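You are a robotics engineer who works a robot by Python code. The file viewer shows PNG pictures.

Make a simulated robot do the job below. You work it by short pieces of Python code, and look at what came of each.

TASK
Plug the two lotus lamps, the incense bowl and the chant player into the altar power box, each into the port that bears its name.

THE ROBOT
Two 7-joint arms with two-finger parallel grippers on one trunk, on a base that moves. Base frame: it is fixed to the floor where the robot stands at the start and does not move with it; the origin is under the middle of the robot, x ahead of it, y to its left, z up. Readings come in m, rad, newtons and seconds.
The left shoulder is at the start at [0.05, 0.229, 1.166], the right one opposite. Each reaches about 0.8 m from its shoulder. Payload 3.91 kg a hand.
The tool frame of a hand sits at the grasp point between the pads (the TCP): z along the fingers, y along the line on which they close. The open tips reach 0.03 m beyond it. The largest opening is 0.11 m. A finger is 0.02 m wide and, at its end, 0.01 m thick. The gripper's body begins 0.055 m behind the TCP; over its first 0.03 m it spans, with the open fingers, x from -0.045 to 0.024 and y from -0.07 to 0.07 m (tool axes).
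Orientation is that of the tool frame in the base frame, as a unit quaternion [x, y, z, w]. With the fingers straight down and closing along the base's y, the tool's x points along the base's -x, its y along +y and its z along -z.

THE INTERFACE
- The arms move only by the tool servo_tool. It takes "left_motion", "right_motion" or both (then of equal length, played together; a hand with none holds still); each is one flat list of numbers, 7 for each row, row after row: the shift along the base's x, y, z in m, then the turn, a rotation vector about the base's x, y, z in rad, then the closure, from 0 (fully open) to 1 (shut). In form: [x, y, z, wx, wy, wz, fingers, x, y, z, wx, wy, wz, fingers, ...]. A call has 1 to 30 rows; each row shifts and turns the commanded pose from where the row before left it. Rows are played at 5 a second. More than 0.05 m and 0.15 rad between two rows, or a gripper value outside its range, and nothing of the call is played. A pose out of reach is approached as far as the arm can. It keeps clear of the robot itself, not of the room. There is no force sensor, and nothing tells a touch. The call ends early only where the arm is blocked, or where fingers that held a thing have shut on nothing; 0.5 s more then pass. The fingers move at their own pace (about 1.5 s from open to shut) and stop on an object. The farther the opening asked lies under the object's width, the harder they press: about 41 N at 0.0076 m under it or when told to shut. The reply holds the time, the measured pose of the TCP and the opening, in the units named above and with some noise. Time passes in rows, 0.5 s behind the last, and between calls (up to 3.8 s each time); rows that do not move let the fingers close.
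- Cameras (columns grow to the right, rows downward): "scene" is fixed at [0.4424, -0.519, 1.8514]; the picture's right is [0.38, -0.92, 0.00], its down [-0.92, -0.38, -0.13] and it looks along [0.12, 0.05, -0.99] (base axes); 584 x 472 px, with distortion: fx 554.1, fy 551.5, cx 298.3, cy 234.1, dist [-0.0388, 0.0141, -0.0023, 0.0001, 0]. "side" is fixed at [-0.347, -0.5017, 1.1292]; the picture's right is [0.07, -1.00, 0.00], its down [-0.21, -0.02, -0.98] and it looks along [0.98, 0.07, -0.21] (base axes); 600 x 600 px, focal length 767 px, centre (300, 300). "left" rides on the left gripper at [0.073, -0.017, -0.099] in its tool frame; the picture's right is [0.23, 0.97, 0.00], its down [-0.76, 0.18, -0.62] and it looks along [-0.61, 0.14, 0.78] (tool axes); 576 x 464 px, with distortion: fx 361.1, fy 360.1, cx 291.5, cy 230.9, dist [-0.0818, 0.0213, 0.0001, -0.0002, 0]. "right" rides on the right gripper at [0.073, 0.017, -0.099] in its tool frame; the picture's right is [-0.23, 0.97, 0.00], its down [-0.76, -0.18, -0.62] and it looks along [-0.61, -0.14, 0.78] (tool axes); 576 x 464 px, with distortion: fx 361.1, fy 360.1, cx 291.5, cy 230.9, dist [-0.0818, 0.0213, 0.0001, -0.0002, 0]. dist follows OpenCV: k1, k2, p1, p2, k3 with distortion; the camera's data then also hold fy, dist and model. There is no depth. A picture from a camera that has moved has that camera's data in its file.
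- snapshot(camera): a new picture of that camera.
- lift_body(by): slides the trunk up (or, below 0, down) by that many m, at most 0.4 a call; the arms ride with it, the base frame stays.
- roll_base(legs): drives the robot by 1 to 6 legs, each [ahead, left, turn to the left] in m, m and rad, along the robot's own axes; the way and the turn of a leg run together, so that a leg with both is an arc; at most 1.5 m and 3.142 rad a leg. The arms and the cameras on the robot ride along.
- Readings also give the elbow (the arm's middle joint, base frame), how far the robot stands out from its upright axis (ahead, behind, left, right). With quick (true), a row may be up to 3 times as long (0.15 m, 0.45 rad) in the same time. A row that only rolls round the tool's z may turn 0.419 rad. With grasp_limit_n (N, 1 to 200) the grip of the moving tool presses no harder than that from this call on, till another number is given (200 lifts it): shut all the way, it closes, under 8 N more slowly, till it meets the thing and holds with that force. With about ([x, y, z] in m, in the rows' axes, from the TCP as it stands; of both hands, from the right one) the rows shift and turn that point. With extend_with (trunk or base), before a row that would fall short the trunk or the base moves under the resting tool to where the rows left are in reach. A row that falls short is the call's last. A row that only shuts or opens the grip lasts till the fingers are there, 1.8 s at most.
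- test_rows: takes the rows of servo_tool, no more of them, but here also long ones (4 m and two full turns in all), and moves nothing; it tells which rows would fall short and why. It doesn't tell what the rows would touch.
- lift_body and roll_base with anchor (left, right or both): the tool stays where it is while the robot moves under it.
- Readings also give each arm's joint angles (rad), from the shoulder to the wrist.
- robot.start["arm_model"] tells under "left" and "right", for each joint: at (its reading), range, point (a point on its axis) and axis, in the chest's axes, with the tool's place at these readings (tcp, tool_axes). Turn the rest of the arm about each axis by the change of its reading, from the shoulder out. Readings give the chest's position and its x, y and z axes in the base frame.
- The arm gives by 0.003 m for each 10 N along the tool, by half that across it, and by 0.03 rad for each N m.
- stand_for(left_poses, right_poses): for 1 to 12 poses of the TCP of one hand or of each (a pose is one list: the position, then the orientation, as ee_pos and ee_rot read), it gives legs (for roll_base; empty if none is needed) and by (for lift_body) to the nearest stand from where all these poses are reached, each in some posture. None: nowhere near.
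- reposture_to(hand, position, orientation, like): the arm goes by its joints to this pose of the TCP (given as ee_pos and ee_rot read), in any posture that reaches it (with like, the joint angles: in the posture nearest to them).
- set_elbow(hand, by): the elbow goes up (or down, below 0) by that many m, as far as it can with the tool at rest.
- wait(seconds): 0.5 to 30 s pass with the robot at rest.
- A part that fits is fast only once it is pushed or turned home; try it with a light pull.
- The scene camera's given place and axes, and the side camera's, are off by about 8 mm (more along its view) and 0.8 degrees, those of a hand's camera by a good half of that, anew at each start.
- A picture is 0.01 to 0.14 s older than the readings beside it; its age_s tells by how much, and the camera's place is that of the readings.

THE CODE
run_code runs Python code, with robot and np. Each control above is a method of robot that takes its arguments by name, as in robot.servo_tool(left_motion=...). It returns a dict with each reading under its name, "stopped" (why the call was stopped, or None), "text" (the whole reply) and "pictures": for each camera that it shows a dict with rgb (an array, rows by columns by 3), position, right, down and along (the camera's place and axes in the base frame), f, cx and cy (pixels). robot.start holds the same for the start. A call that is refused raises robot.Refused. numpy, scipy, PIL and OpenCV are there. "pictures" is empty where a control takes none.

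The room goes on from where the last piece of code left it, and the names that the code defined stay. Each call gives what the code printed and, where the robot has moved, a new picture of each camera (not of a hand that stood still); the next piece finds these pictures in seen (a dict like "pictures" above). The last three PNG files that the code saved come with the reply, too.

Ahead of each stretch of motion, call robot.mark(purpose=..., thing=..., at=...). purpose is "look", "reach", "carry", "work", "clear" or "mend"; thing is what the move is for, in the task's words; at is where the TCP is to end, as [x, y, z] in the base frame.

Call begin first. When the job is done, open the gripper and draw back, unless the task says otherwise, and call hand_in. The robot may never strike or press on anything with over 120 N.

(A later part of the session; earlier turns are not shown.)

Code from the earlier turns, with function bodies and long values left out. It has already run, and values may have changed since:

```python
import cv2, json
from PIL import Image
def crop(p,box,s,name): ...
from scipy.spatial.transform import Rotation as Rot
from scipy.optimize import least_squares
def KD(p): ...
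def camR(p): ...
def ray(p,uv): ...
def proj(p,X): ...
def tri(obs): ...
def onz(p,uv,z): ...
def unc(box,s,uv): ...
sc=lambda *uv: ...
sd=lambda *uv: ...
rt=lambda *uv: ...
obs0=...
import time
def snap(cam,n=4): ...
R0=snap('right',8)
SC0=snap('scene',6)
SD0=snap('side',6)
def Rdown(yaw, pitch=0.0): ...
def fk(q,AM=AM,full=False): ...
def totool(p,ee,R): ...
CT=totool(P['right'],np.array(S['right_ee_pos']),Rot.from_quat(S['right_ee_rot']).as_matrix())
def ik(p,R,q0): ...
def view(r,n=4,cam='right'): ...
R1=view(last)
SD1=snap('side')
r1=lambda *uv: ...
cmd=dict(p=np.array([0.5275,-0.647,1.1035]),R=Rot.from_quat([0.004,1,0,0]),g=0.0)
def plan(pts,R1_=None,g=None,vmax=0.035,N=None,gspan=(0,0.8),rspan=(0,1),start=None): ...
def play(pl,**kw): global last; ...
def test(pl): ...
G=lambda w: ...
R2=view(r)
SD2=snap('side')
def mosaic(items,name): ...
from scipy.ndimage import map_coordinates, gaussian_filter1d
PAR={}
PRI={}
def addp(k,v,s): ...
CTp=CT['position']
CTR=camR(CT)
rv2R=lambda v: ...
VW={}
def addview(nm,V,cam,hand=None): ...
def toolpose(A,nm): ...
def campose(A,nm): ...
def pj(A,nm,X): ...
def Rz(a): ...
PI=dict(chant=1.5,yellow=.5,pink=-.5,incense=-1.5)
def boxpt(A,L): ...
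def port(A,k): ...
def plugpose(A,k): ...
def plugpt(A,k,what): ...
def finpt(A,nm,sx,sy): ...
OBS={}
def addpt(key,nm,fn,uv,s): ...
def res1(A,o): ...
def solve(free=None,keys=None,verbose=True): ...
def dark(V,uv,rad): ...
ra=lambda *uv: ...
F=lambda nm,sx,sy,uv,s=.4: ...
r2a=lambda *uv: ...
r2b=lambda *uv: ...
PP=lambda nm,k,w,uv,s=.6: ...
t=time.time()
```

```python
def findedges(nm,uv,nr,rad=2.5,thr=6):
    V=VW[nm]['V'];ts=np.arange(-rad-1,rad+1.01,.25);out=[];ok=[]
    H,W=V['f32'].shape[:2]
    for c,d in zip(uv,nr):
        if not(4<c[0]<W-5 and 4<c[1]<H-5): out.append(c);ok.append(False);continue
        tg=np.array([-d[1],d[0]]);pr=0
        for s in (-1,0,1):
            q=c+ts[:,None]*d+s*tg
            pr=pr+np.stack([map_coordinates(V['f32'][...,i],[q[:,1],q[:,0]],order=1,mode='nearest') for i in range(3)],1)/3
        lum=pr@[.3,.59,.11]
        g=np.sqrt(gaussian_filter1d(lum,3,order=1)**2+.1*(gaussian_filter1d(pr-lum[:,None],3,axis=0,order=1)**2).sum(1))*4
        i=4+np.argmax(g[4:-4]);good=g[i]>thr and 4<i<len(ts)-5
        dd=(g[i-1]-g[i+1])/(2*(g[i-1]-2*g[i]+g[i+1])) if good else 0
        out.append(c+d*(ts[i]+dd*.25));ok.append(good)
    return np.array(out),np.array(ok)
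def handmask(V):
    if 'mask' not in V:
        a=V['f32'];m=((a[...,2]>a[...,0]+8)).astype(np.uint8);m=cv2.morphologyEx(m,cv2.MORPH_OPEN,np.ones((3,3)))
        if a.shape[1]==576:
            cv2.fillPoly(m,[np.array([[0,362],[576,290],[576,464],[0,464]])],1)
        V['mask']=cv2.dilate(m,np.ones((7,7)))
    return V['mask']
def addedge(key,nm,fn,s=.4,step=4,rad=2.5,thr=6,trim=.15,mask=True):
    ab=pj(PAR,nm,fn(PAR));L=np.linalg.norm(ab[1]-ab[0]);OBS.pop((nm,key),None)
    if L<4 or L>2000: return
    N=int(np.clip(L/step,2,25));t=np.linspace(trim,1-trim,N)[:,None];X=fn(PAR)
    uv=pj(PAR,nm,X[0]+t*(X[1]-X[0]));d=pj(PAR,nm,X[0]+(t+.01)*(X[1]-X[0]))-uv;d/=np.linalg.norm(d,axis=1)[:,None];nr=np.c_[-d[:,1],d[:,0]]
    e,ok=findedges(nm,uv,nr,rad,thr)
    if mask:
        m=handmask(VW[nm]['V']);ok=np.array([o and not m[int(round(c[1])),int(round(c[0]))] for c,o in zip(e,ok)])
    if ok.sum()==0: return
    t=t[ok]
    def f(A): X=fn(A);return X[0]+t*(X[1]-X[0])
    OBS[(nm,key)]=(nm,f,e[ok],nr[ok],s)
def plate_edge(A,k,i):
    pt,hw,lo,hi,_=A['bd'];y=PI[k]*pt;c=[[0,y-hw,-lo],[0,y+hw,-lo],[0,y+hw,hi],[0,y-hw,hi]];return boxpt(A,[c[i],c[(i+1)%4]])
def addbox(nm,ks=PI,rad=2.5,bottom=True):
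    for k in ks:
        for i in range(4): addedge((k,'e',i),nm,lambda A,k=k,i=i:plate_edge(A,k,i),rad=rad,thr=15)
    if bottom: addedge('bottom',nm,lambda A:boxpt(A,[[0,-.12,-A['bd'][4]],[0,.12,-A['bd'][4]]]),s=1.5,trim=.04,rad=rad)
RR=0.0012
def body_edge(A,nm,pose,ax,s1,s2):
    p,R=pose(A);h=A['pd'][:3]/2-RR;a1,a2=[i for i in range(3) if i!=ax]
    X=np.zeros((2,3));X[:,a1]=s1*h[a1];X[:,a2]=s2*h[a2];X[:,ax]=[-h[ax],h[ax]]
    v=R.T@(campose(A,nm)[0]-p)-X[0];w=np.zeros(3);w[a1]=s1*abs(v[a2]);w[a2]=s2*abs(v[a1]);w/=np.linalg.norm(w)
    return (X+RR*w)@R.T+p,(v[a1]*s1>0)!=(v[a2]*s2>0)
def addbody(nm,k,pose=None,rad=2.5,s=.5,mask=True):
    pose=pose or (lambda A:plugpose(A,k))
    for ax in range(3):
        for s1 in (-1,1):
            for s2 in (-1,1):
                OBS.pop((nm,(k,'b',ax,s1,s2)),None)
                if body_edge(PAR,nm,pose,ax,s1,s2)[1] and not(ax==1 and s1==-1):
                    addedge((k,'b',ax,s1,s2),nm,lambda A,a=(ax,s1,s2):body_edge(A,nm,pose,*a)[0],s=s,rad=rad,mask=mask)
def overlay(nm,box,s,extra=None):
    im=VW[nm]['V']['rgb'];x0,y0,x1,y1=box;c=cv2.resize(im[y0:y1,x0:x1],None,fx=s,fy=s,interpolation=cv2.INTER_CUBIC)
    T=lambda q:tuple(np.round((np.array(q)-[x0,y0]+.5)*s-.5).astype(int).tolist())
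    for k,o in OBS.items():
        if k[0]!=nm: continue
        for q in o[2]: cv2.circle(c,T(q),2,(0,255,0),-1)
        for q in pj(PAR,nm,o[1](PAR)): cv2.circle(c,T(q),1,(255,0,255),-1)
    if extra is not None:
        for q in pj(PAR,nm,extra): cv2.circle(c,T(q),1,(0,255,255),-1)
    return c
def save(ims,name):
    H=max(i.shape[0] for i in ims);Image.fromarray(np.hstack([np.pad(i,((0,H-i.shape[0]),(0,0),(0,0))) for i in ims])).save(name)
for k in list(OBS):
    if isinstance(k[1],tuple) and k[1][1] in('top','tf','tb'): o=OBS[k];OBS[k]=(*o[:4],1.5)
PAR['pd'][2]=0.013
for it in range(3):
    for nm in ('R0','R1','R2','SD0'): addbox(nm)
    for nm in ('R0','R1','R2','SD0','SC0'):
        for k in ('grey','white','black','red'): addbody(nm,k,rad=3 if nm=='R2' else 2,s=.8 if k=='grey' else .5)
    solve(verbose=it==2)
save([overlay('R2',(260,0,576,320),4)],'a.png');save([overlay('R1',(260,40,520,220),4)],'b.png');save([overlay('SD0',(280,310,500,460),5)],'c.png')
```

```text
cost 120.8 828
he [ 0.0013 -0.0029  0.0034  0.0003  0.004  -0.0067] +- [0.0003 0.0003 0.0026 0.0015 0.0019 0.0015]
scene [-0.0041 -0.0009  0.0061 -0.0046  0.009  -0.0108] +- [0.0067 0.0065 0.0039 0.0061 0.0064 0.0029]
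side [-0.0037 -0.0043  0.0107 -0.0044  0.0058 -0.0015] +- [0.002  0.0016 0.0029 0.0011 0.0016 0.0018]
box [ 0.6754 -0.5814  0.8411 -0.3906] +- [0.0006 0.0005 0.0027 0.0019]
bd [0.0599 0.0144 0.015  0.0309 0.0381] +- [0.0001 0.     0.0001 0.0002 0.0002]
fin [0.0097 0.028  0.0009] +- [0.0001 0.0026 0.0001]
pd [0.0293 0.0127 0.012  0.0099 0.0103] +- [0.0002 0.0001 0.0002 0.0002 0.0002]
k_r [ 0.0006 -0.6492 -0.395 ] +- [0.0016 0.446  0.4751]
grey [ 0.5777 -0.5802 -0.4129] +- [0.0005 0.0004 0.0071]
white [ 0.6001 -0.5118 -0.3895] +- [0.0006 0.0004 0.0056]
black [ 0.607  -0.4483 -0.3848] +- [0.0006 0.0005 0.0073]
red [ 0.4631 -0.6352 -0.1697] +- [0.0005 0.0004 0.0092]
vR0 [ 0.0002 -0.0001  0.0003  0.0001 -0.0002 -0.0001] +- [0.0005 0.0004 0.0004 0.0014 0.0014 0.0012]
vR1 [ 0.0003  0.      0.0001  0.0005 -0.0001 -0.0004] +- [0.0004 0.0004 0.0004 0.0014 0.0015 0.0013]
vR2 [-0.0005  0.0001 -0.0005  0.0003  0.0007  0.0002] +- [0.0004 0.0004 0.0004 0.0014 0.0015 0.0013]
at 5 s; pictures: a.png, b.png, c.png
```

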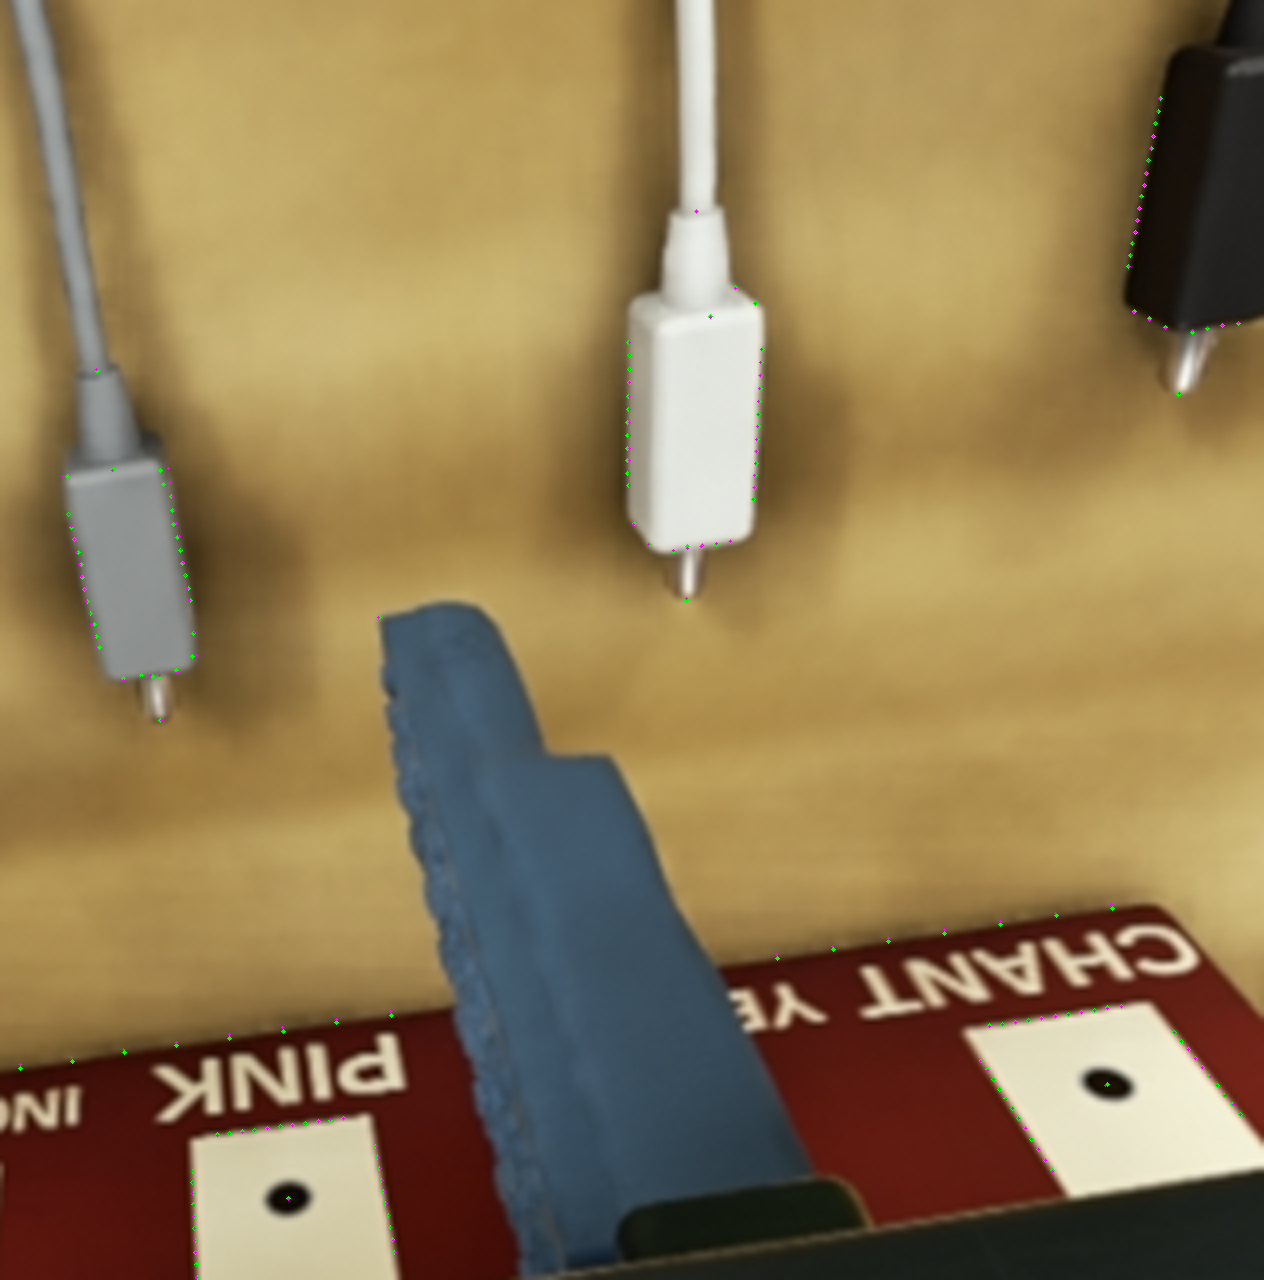

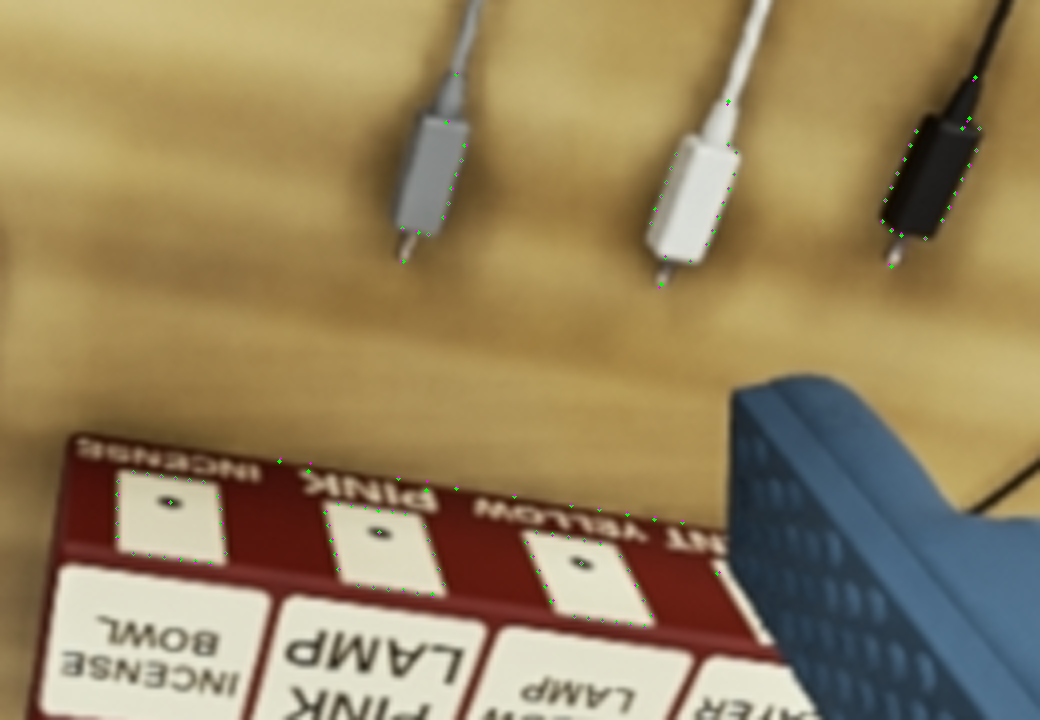

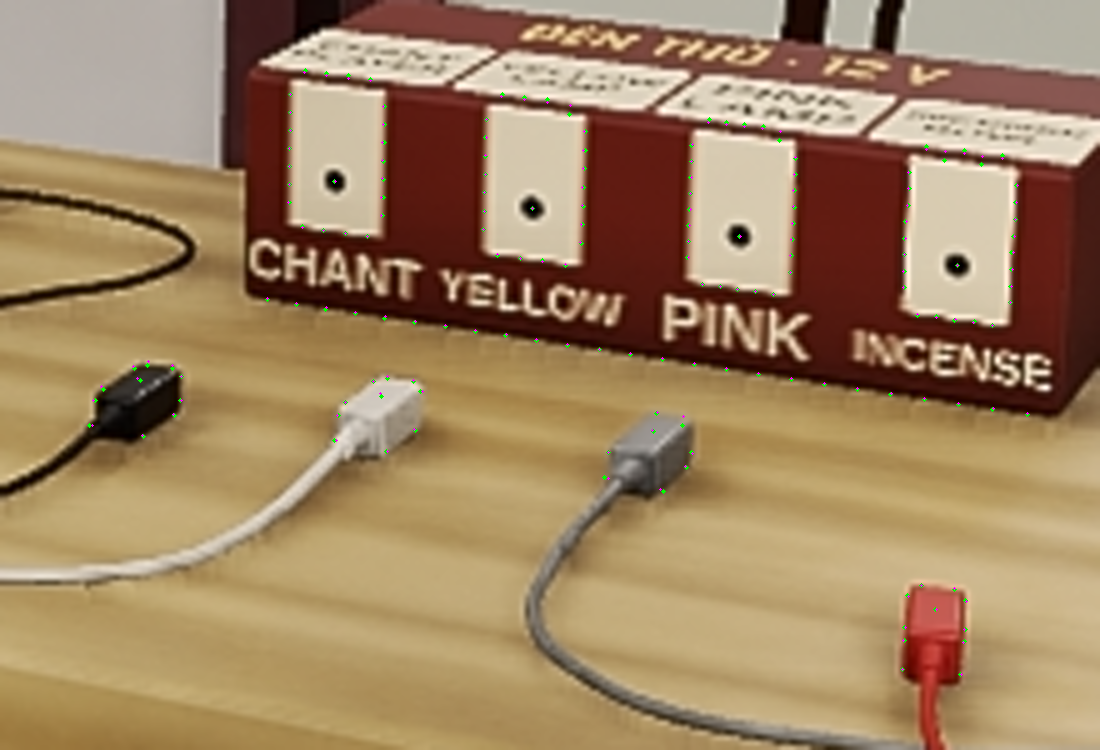

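```python
addp('br',[0.0025,0.0003],np.array([.0015,.0004]))
def bottom_edge(A,nm):
    r,off=A['br'];X=np.array([[off+r,-.115,-A['bd'][4]+r],[off+r,.115,-A['bd'][4]+r]])
    v=Rz(A['box'][3]).T@(campose(A,nm)[0]-A['box'][:3])-X[0];w=np.array([-abs(v[2]),0,-abs(v[0])]);w/=np.linalg.norm(w)
    return boxpt(A,X+r*w)
def addbox(nm,ks=PI,rad=2.5,bottom=True):
    for k in ks:
        for i in range(4): addedge((k,'e',i),nm,lambda A,k=k,i=i:plate_edge(A,k,i),rad=rad,thr=15)
    if bottom: addedge('bottom',nm,lambda A:bottom_edge(A,nm),s=1.,trim=.04,rad=rad)
for it in range(2):
    for nm in ('R0','R1','R2','SD0'): addbox(nm,bottom=nm in('R2','SD0'))
    for nm in ('R0','R1'): OBS.pop((nm,'bottom'),None)
    for k in PI: OBS.pop(('SD0',(k,'e',2)),None)
    for nm in ('R0','R1','R2','SD0','SC0'):
        for k in ('grey','white','black','red'): addbody(nm,k,rad=3 if nm=='R2' else 2,s=.8 if k=='grey' else .5)
    solve(verbose=it==1)
print('table',PAR['box'][2]-PAR['bd'][4],'TCP z at touch',PAR['box'][2]-PAR['bd'][4]+PAR['fin'][1],'axis',plugpose(PAR,'grey')[0])
p,R=toolpose(PAR,'R2');print(p,(Rot.from_matrix(R)*cmd['R'].inv()).as_rotvec())
```

```text
cost 83.3 775
he [ 0.0019 -0.0028  0.0032  0.0013 -0.0005 -0.0065] +- [0.0004 0.0003 0.0026 0.0015 0.0021 0.0015]
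scene [-0.004  -0.0011  0.0076 -0.0045  0.0082 -0.0111] +- [0.0067 0.0065 0.0039 0.0061 0.0064 0.0029]
side [-0.0049 -0.0042  0.0077 -0.0059  0.0013 -0.0014] +- [0.002  0.0016 0.003  0.0011 0.0018 0.0018]
box [ 0.6762 -0.5816  0.8425 -0.3903] +- [0.0006 0.0005 0.0027 0.0019]
bd [0.0599 0.0144 0.015  0.0299 0.0392] +- [0.0001 0.     0.0001 0.0002 0.0003]
fin [0.0097 0.0274 0.0008] +- [0.0001 0.0026 0.0001]
pd [0.0294 0.0126 0.0124 0.01   0.0103] +- [0.0002 0.0001 0.0002 0.0002 0.0002]
k_r [ 0.0007 -0.7139 -0.4125] +- [0.0017 0.4458 0.475 ]
grey [ 0.5787 -0.5806 -0.4123] +- [0.0006 0.0004 0.0071]
white [ 0.6012 -0.512  -0.3884] +- [0.0006 0.0004 0.0056]
black [ 0.6081 -0.4484 -0.3828] +- [0.0006 0.0005 0.0073]
red [ 0.4638 -0.6355 -0.1701] +- [0.0006 0.0005 0.0093]
vR0 [ 0.     -0.     -0.0002 -0.0001  0.0006 -0.0001] +- [0.0005 0.0004 0.0004 0.0014 0.0015 0.0012]
vR1 [-0.0001  0.0001  0.0002  0.0001 -0.0002 -0.0001] +- [0.0004 0.0004 0.0004 0.0014 0.0015 0.0013]
vR2 [ 0.0001 -0.     -0.0001  0.0002 -0.0005  0.0003] +- [0.0004 0.0004 0.0004 0.0014 0.0015 0.0013]
br [0.0029 0.0004] +- [0.0009 0.0004]
table 0.8032839234736162 TCP z at touch 0.830653771997019 axis [ 0.5787 -0.5806  0.8095]
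[ 0.5772 -0.5768  0.8904] [ 0.0024  0.0034 -0.0019]
at 5 s; pictures: none, as the robot has not moved
```

```python
def sync(nm):
    p,R=toolpose(PAR,nm);cmd['p']=p.copy();cmd['R']=Rot.from_matrix(R)
yaw=PAR['box'][3];n=Rz(yaw)[:,0];u=Rz(yaw)[:,1];ez=np.array([0,0,1.])
def grasp_pose(k,back=0.003,clear=0.0016):
    p,R=plugpose(PAR,k);q=p-R[:,0]*back;q[2]=PAR['box'][2]-PAR['bd'][4]+PAR['fin'][1]+clear
    return q,Rdown(PAR[k][2])
sync('R2');gp,gR=grasp_pose('grey');print(gp)
robot.mark(purpose="reach",thing="incense bowl's plug",at=gp.tolist())
rows,end=plan([gp],gR,G(0.026),N=6);rows=np.vstack([rows,[0]*6+[G(0.026)],[0]*6+[1.0]]);end['g']=1.0
r=play((rows,end))
R3=view(r);SD3=snap('side')
mosaic([(R3,(220,90,380,330),4),(SD3,(370,350,450,430),8)],'a.png')
```

```text
[ 0.576  -0.5794  0.8323]
t 7.2 stopped None ee [0.5768, -0.5794, 0.8313] err n,u,z mm [ 0.8  0.3 -1. ] rot [0.     0.     0.0034] open 0.0118 q [0.525, 1.246, -0.843, 1.965, -1.946, 1.419, -2.11] chest [0.2122, -0.2172, 1.1668]
at 7 s; pictures: scene, right, side, a.png
```

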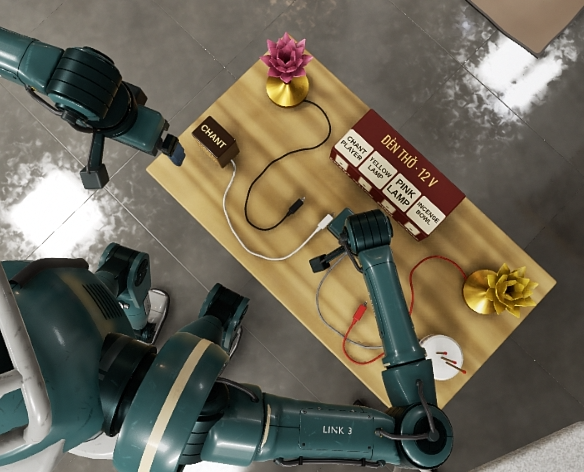

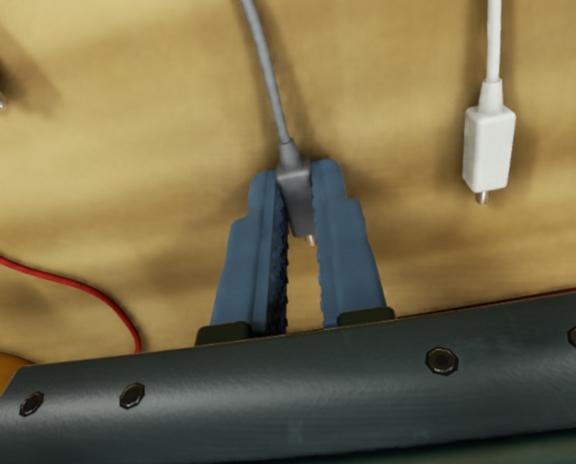

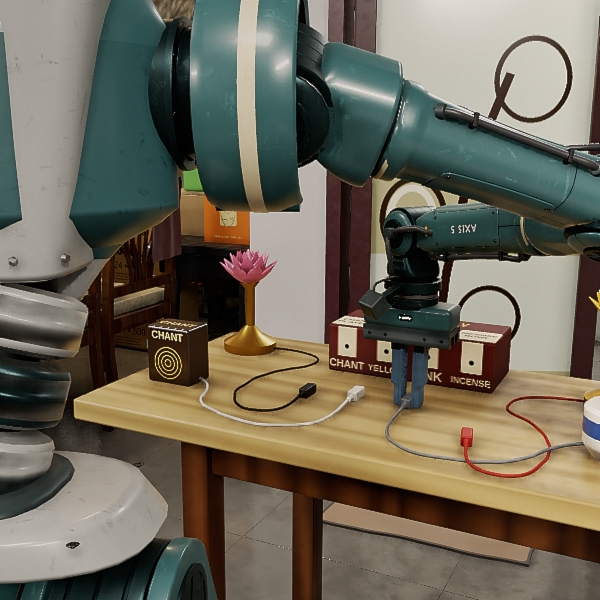

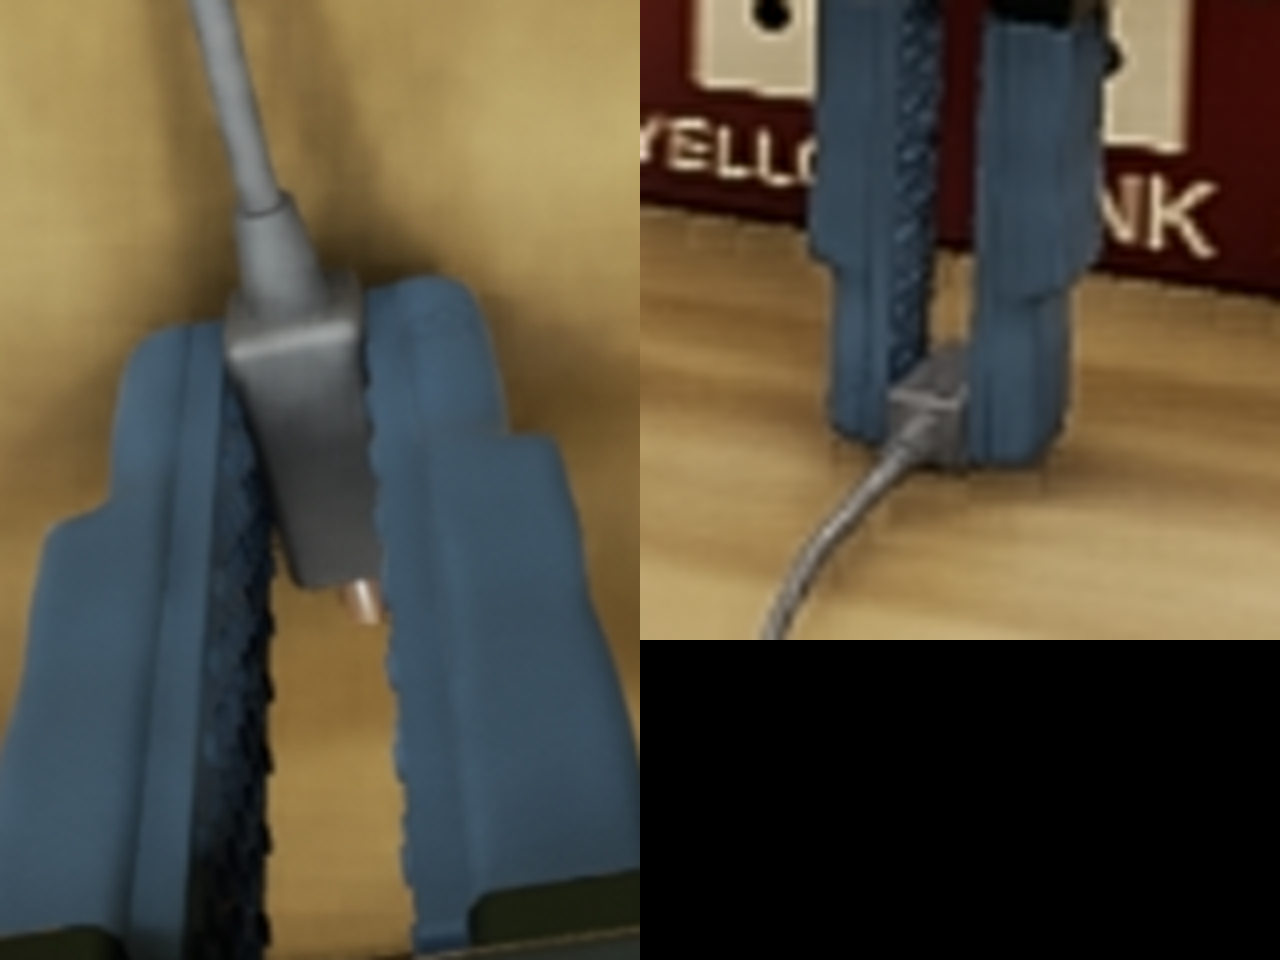

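```python
addview('R3',R3,'right');addview('SD3',SD3,'side','R3')
for it in range(2):
    addbody('R3','white',rad=3);addedge('bottom','R3',lambda A:bottom_edge(A,'R3'),s=1.)
    solve(['vR3'],[k for k in OBS if k[0]=='R3'],verbose=it==1)
print(toolpose(PAR,'R3')[0],R3['mp'])
sync('R3')
reach=0.003+PAR['pd'][0]/2+PAR['pd'][3];dz=cmd['p'][2]-plugpose(PAR,'grey')[0][2]
tg=port(PAR,'incense')[0]-n*(reach+0.005)+ez*dz;print(tg,dz)
robot.mark(purpose="carry",thing="incense bowl's plug",at=tg.tolist())
p0=cmd['p'].copy()
r=play(plan([p0+ez*0.018+(tg-p0)*0.15,tg-n*0.014,tg],Rdown(yaw),N=9))
R4=view(r);SD4=snap('side')
mosaic([(R4,(220,110,380,330),5),(SD4,(420,320,510,420),7)],'a.png')
```

```text
cost 5.5 54
vR3 [ 0.0003  0.0004  0.      0.0003 -0.0006  0.    ] +- [0.0002 0.0001 0.0003 0.0019 0.0019 0.0018]
[ 0.5774 -0.5783  0.8317] [ 0.5771 -0.5787  0.8317]
[ 0.6118 -0.6522  0.8647] 0.022188142154744295
t 9.4 stopped None ee [0.6108, -0.6526, 0.8655] err n,u,z mm [-0.8 -0.7  0.8] rot [-0.0067 -0.0028 -0.0021] open 0.0115 q [0.607, 1.292, -0.78, 1.754, -1.831, 1.464, -2.382] chest [0.2121, -0.2172, 1.1668]
at 9 s; pictures: scene, right, side, a.png
```

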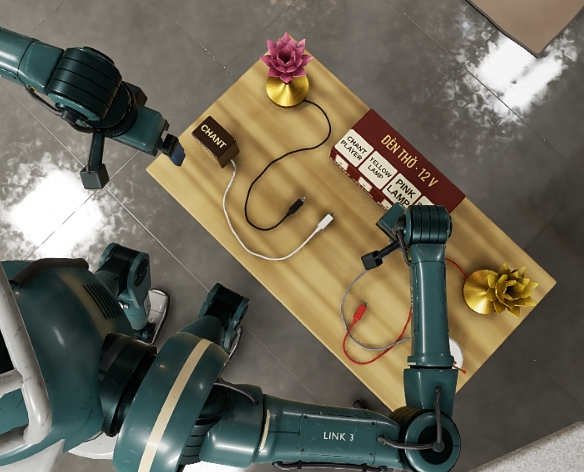

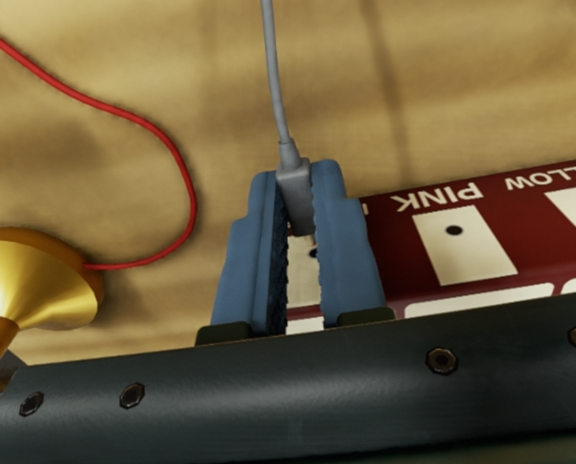

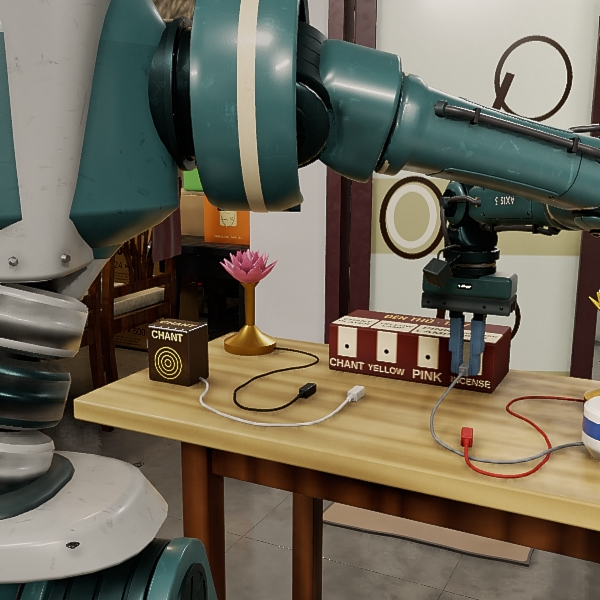

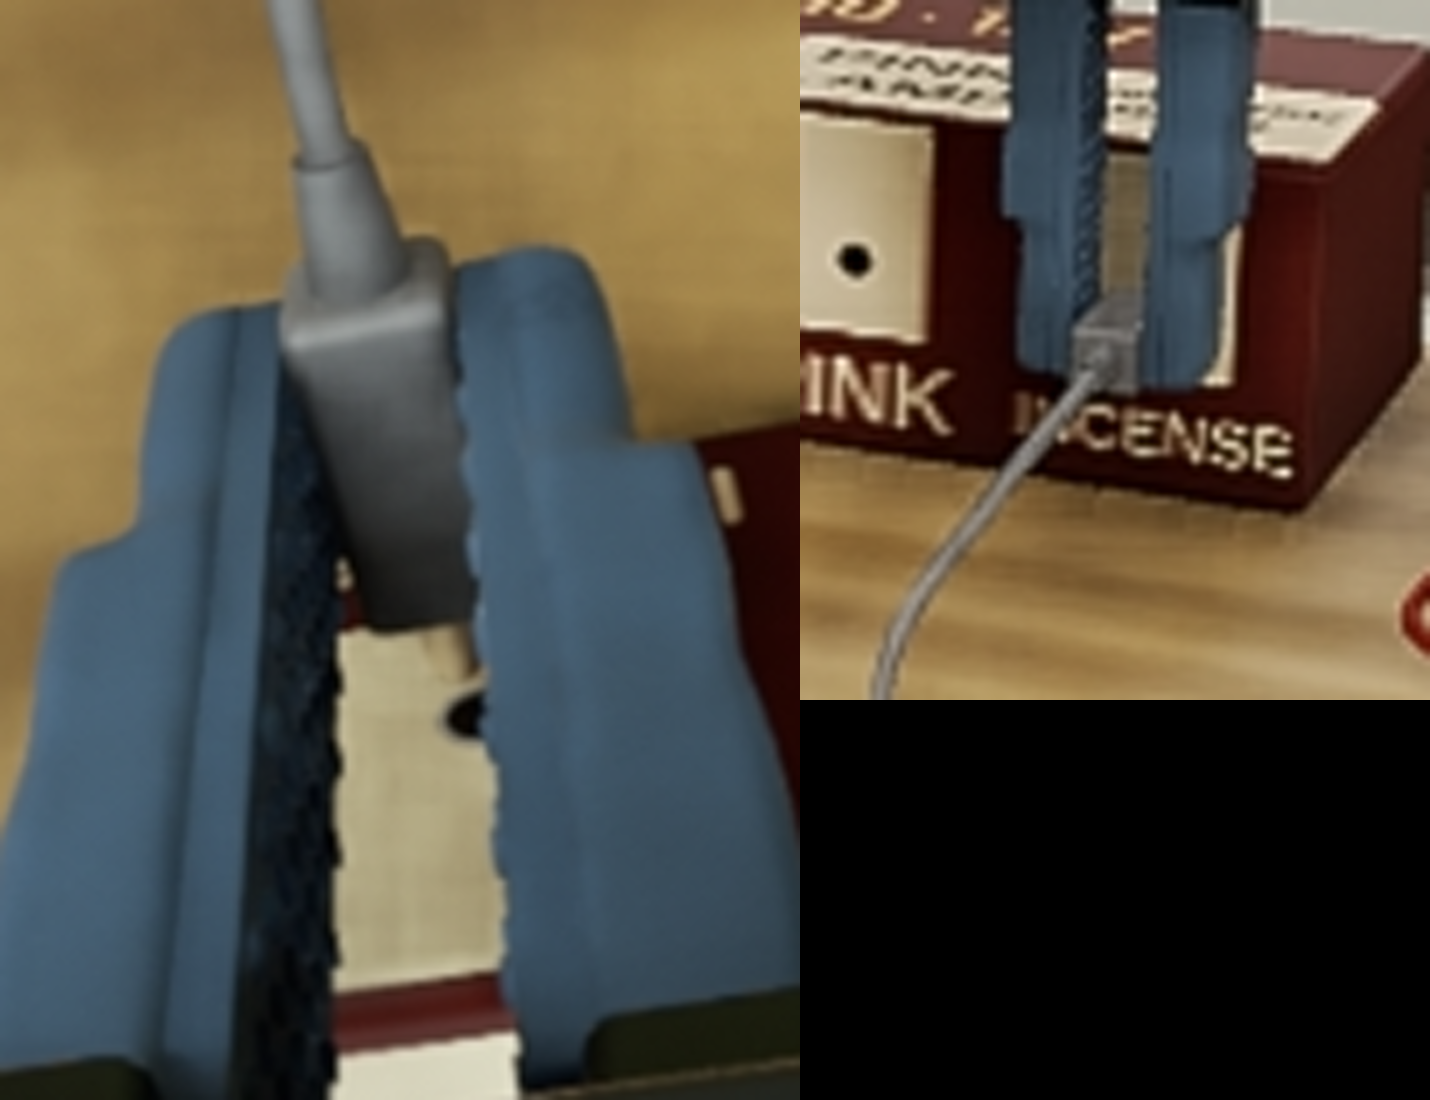

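```python
FL=np.diag([-1.,1,-1])
def res1(A,o):
    nm,fn,uv,nr,s=o
    if nm is None: return np.atleast_1d(fn(A))
    e=pj(A,nm,fn(A))-uv
    return e.ravel() if nr is None else (e*nr).sum(1)
def held(A,k,nm):
    p,R=toolpose(A,nm);R=R@FL;h=A['h_'+k];return p+R@h[:3],R@rv2R([0,h[3],h[4]])
def heldpt(A,k,nm,what):
    p,R=held(A,k,nm);L,W,H,pin,boot=A['pd']
    return p+R@np.array(dict(tip=[L/2+pin,0,0],front=[L/2,0,0],rear=[-L/2,0,0],boot=[-L/2-boot,0,0],tb=[-L/2+.0004,0,H/2-.0004])[what])
def newheld(k,nm):
    addp('h_'+k,[0.003,0,-0.0225,0,0],np.array([.002,.0002,.002,.02,.004]))
    OBS[('c',k)]=(None,lambda A:np.array([heldpt(A,k,nm,w)[2]-plugpose(A,k)[0][2] for w in('front','rear')]),None,None,.0002)
HP=lambda nm,k,w,uv,s=.6:addpt((k,w),nm,lambda A:heldpt(A,k,nm,w),uv,s)
addp('rh',[0.0032],.001)
def addhole(nm,k,rad=2.5,angs=None):
    a=np.radians(np.arange(0,360,20) if angs is None else np.array(angs))
    def ring(A,a): return boxpt(A,np.c_[0*a,PI[k]*A['bd'][0]+A['rh'][0]*np.cos(a),A['rh'][0]*np.sin(a)])
    uv=pj(PAR,nm,ring(PAR,a));d=pj(PAR,nm,ring(PAR,a+.01))-uv;d/=np.linalg.norm(d,axis=1)[:,None];nr=np.c_[-d[:,1],d[:,0]]
    e,ok=findedges(nm,uv,nr,rad,20);m=handmask(VW[nm]['V']);ok=np.array([o and not m[int(round(c[1])),int(round(c[0]))] for c,o in zip(e,ok)])
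    OBS.pop((nm,(k,'h')),None)
    if ok.sum(): OBS[(nm,(k,'h'))]=(nm,lambda A:ring(A,a[ok]),e[ok],nr[ok],.4)
def addheld(nm,k,rad=3):
    pose=lambda A:held(A,k,nm)
    def part(A,a,t0,t1):
        X=body_edge(A,nm,pose,*a)[0];return np.array([X[0]+t*(X[1]-X[0]) for t in(t0,t1)])
    addedge((k,'hf'),nm,lambda A:part(A,(1,1,1),0,.7),s=.4,rad=rad,step=2,mask=False)
addview('R4',R4,'right');addview('SD4',SD4,'side','R4');newheld('grey','R3')
r3=lambda *uv:unc((220,90),4,uv);r4=lambda *uv:unc((220,110),5,uv)
HP('R3','grey','tip',r3(372,625));HP('R3','grey','boot',r3(263,203));HP('R4','grey','boot',r4(329,154));HP('R4','grey','tb',r4(366,326),1.5)
F('R4',1,1,r4(453,267),.7)
HP('SD4','grey','boot',unc((420,320),7,(1089-800,364)),.6)
addpt('pink','R4',lambda A:port(A,'pink'),dark(R4,(454,230),12),.2)
solve(['vR4','h_grey'],[k for k in OBS if k[0] in('R4','R3','c')],verbose=False)
for it in range(2):
    addbox('R4');addhole('R4','pink');addhole('R4','incense',angs=range(80,240,15));addheld('R4','grey');addheld('R3','grey')
    solve(verbose=it==1)
def report(k,nm,pk):
    B=Rz(PAR['box'][3]);e=B.T@(heldpt(PAR,k,nm,'tip')-port(PAR,pk)[0]);a=Rot.from_matrix(B.T@held(PAR,k,nm)[1]).as_rotvec()
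    print('tip - port (n,u,z) mm',np.round(e*1e3,2),'plug rot',a);return e,a
report('grey','R4','incense')
def axis_pts(k,nm):
    p,R=held(PAR,k,nm);t=heldpt(PAR,k,nm,'tip');d=(PAR['box'][:3]-t)@Rz(PAR['box'][3])[:,0];a=np.linspace(0,6.28,24)
    return t+R[:,0]*d+0.002*(np.outer(np.cos(a),R[:,1])+np.outer(np.sin(a),R[:,2]))
save([overlay('R4',(260,120,576,330),4,axis_pts('grey','R4'))],'a.png');save([overlay('R4',(280,220,340,280),12,axis_pts('grey','R4')),overlay('R3',(280,220,340,280),12)],'b.png')
```

```text
cost 145.0 1014
he [ 0.0019 -0.0026  0.0031  0.0025 -0.0006 -0.006 ] +- [0.0003 0.0002 0.0016 0.0013 0.0019 0.0014]
scene [-0.0039 -0.0009  0.0083 -0.005   0.0083 -0.0106] +- [0.0067 0.0065 0.0033 0.0061 0.0064 0.0028]
side [-0.0057 -0.0042  0.0081 -0.0061  0.0019 -0.0014] +- [0.0018 0.0015 0.0022 0.0011 0.0016 0.0016]
box [ 0.6766 -0.5818  0.8418 -0.3889] +- [0.0005 0.0003 0.0016 0.0017]
bd [0.0599 0.0143 0.0149 0.0292 0.0391] +- [0.0001 0.     0.0001 0.0001 0.0003]
fin [0.0097 0.0274 0.0009] +- [0.0001 0.0016 0.0001]
pd [0.0293 0.0127 0.0124 0.0101 0.0103] +- [0.0001 0.0001 0.0002 0.0002 0.0002]
k_r [ 0.0014 -0.7417 -0.2851] +- [0.0016 0.43   0.4701]
grey [ 0.5789 -0.5808 -0.4127] +- [0.0004 0.0003 0.007 ]
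white [ 0.6014 -0.5121 -0.3903] +- [0.0004 0.0003 0.0042]
black [ 0.6083 -0.4484 -0.3824] +- [0.0005 0.0004 0.0072]
red [ 0.464  -0.6358 -0.1705] +- [0.0004 0.0004 0.0094]
vR0 [-0.      0.     -0.0003  0.0007  0.0007  0.0004] +- [0.0005 0.0004 0.0004 0.0013 0.0014 0.0011]
vR1 [-0.0002  0.0001  0.0001  0.0005 -0.001   0.0001] +- [0.0004 0.0004 0.0004 0.0013 0.0015 0.0012]
vR2 [ 0.0002 -0.0001 -0.0004 -0.0003 -0.001   0.0007] +- [0.0003 0.0003 0.0003 0.0013 0.0014 0.0012]
br [0.0027 0.0003] +- [0.0008 0.0003]
vR3 [ 0.0003  0.0002 -0.0002 -0.     -0.0003  0.    ] +- [0.0004 0.0003 0.0004 0.0019 0.002  0.0019]
rh [0.0033] +- [0.0001]
vR4 [-0.0002 -0.0002  0.0008 -0.0008  0.002  -0.0005] +- [0.0003 0.0003 0.0003 0.0014 0.0017 0.0014]
h_grey [ 0.0022  0.0001 -0.0226  0.0023  0.0012] +- [0.0003 0.0001 0.0016 0.0074 0.0034]
tip - port (n,u,z) mm [-6.78 -0.8   1.91] plug rot [-0.006  -0.0017 -0.0016]
at 9 s; pictures: a.png, b.png
```

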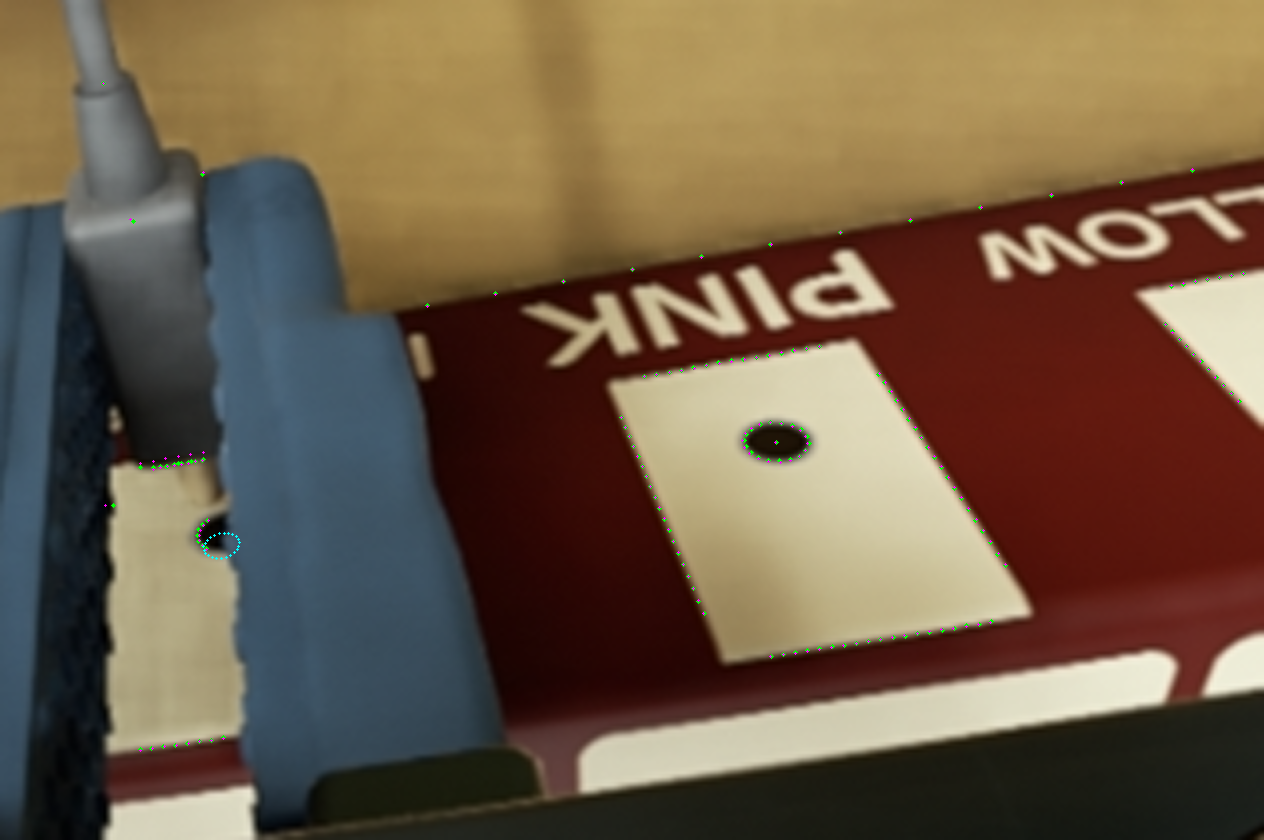

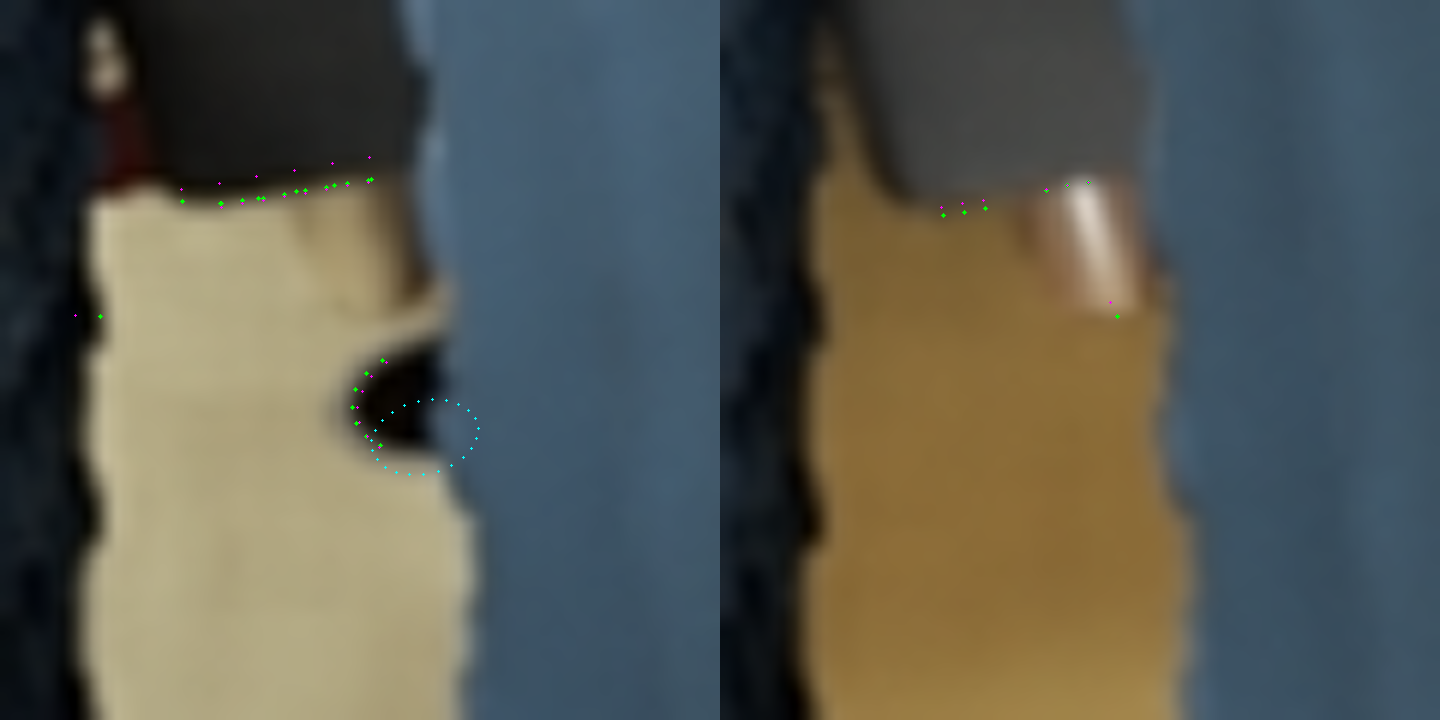

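```python
for i in (0,3): OBS.pop(('R4',('incense','e',i)),None)
addp('eb',[0,0],.5)
def res1(A,o):
    nm,fn,uv,nr,s=o[:5]
    if nm is None: return np.atleast_1d(fn(A))
    e=pj(A,nm,fn(A))-uv
    if nr is None: return e.ravel()
    e=(e*nr).sum(1)
    return e+A['eb'][int(VW[nm]['cam']!='right')] if len(o)>5 else e
def tagplates():
    for k,o in list(OBS.items()):
        if isinstance(k[1],tuple) and k[1][1]=='e' and len(o)==5: OBS[k]=(*o,1)
tagplates();solve();report('grey','R4','incense')
for k,o in OBS.items():
    if isinstance(k[1],tuple) and k[1][1]=='e' and k[0][0]=='R': print(k,len(o[2]),round(res1(PAR,o).mean(),2),end='; ')
mosaic([(SD3,(360,305,460,415),7),(SD4,(418,270,518,380),7)],'a.png')
```

```text
cost 96.9 1009
he [ 0.0019 -0.0027  0.0032  0.0019 -0.0005 -0.0062] +- [0.0003 0.0002 0.0016 0.0013 0.0019 0.0014]
scene [-0.004  -0.0011  0.0077 -0.0047  0.0084 -0.0113] +- [0.0067 0.0065 0.0033 0.0061 0.0064 0.0028]
side [-0.0053 -0.0039  0.008  -0.0059  0.0018 -0.0018] +- [0.0018 0.0015 0.0022 0.001  0.0016 0.0016]
box [ 0.6763 -0.5818  0.842  -0.39  ] +- [0.0005 0.0003 0.0016 0.0017]
bd [0.0599 0.0141 0.0146 0.0288 0.0392] +- [0.0001 0.     0.0001 0.0001 0.0003]
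fin [0.0097 0.0275 0.0008] +- [0.0001 0.0016 0.0001]
pd [0.0293 0.0127 0.0124 0.0101 0.0103] +- [0.0001 0.0001 0.0002 0.0002 0.0002]
k_r [ 0.0011 -0.7762 -0.3787] +- [0.0016 0.4292 0.47  ]
grey [ 0.5787 -0.5807 -0.4132] +- [0.0004 0.0003 0.007 ]
white [ 0.6012 -0.5121 -0.3903] +- [0.0004 0.0003 0.0042]
black [ 0.6081 -0.4485 -0.3831] +- [0.0005 0.0004 0.0073]
red [ 0.4638 -0.6356 -0.1702] +- [0.0004 0.0004 0.0094]
vR0 [-0.      0.     -0.0002  0.0004  0.001  -0.0002] +- [0.0005 0.0004 0.0004 0.0013 0.0014 0.0011]
vR1 [-0.0001  0.      0.0001  0.0005  0.0003 -0.0004] +- [0.0004 0.0004 0.0004 0.0013 0.0015 0.0012]
vR2 [ 0.     -0.0001 -0.0003 -0.0001 -0.0007  0.0001] +- [0.0003 0.0003 0.0003 0.0013 0.0014 0.0012]
br [0.0028 0.0004] +- [0.0008 0.0003]
vR3 [ 0.0002  0.0002 -0.0001 -0.     -0.0003  0.    ] +- [0.0004 0.0003 0.0004 0.0019 0.002  0.0019]
rh [0.0032] +- [0.0001]
vR4 [-0.0001 -0.0002  0.0005 -0.0011  0.0001  0.0011] +- [0.0003 0.0003 0.0003 0.0014 0.0017 0.0014]
h_grey [ 0.0021  0.0001 -0.0225  0.0029  0.0011] +- [0.0003 0.0001 0.0016 0.0075 0.0034]
eb [-0.3794 -0.3138] +- [0.0602 0.0585]
tip - port (n,u,z) mm [-6.3  -0.68  1.52] plug rot [-0.0055 -0.003   0.001 ]
('R0', ('chant', 'e', 0)) 4 -0.08; ('R0', ('chant', 'e', 3)) 2 0.11; ('R0', ('yellow', 'e', 0)) 4 -0.06; ('R0', ('yellow', 'e', 1)) 3 0.06; ('R0', ('yellow', 'e', 3)) 4 0.1; ('R0', ('pink', 'e', 0)) 4 -0.21; ('R0', ('pink', 'e', 1)) 5 0.08; ('R0', ('pink', 'e', 3)) 5 0.12; ('R0', ('incense', 'e', 0)) 4 -0.08; ('R0', ('incense', 'e', 1)) 5 0.08; ('R0', ('incense', 'e', 2)) 4 -0.17; ('R0', ('incense', 'e', 3)) 6 0.11; ('R1', ('chant', 'e', 3)) 1 0.31; ('R1', ('yellow', 'e', 0)) 5 -0.06; ('R1', ('yellow', 'e', 1)) 5 -0.08; ('R1', ('yellow', 'e', 2)) 6 0.13; ('R1', ('yellow', 'e', 3)) 5 0.15; ('R1', ('pink',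 'e', 0)) 6 -0.27; ('R1', ('pink', 'e', 1)) 5 -0.05; ('R1', ('pink', 'e', 2)) 6 0.07; ('R1', ('pink', 'e', 3)) 5 0.08; ('R1', ('incense', 'e', 0)) 6 -0.04; ('R1', ('incense', 'e', 1)) 5 -0.05; ('R1', ('incense', 'e', 2)) 6 0.07; ('R1', ('incense', 'e', 3)) 4 -0.09; ('R2', ('chant', 'e', 0)) 11 0.07; ('R2', ('chant', 'e', 1)) 10 -0.0; ('R2', ('chant', 'e', 3)) 12 0.05; ('R2', ('pink', 'e', 0)) 11 0.05; ('R2', ('pink', 'e', 1)) 10 -0.1; ('R2', ('pink', 'e', 3)) 10 0.01; ('R2', ('incense', 'e', 0)) 6 -0.11; ('R2', ('incense', 'e', 1)) 10 -0.05; ('R4', ('yellow', 'e', 0)) 7 0.05; ('R4', ('yellow', 'e', 3)) 11 0.02; ('R4', ('pink', 'e', 0)) 15 -0.01; ('R4', ('pink', 'e', 1)) 20 -0.08; ('R4', ('pink', 'e', 2)) 19 -0.01; ('R4', ('pink', 'e', 3)) 19 0.06; ('R4', ('incense', 'e', 2)) 8 0.01;
at 9 s; pictures: a.png
```

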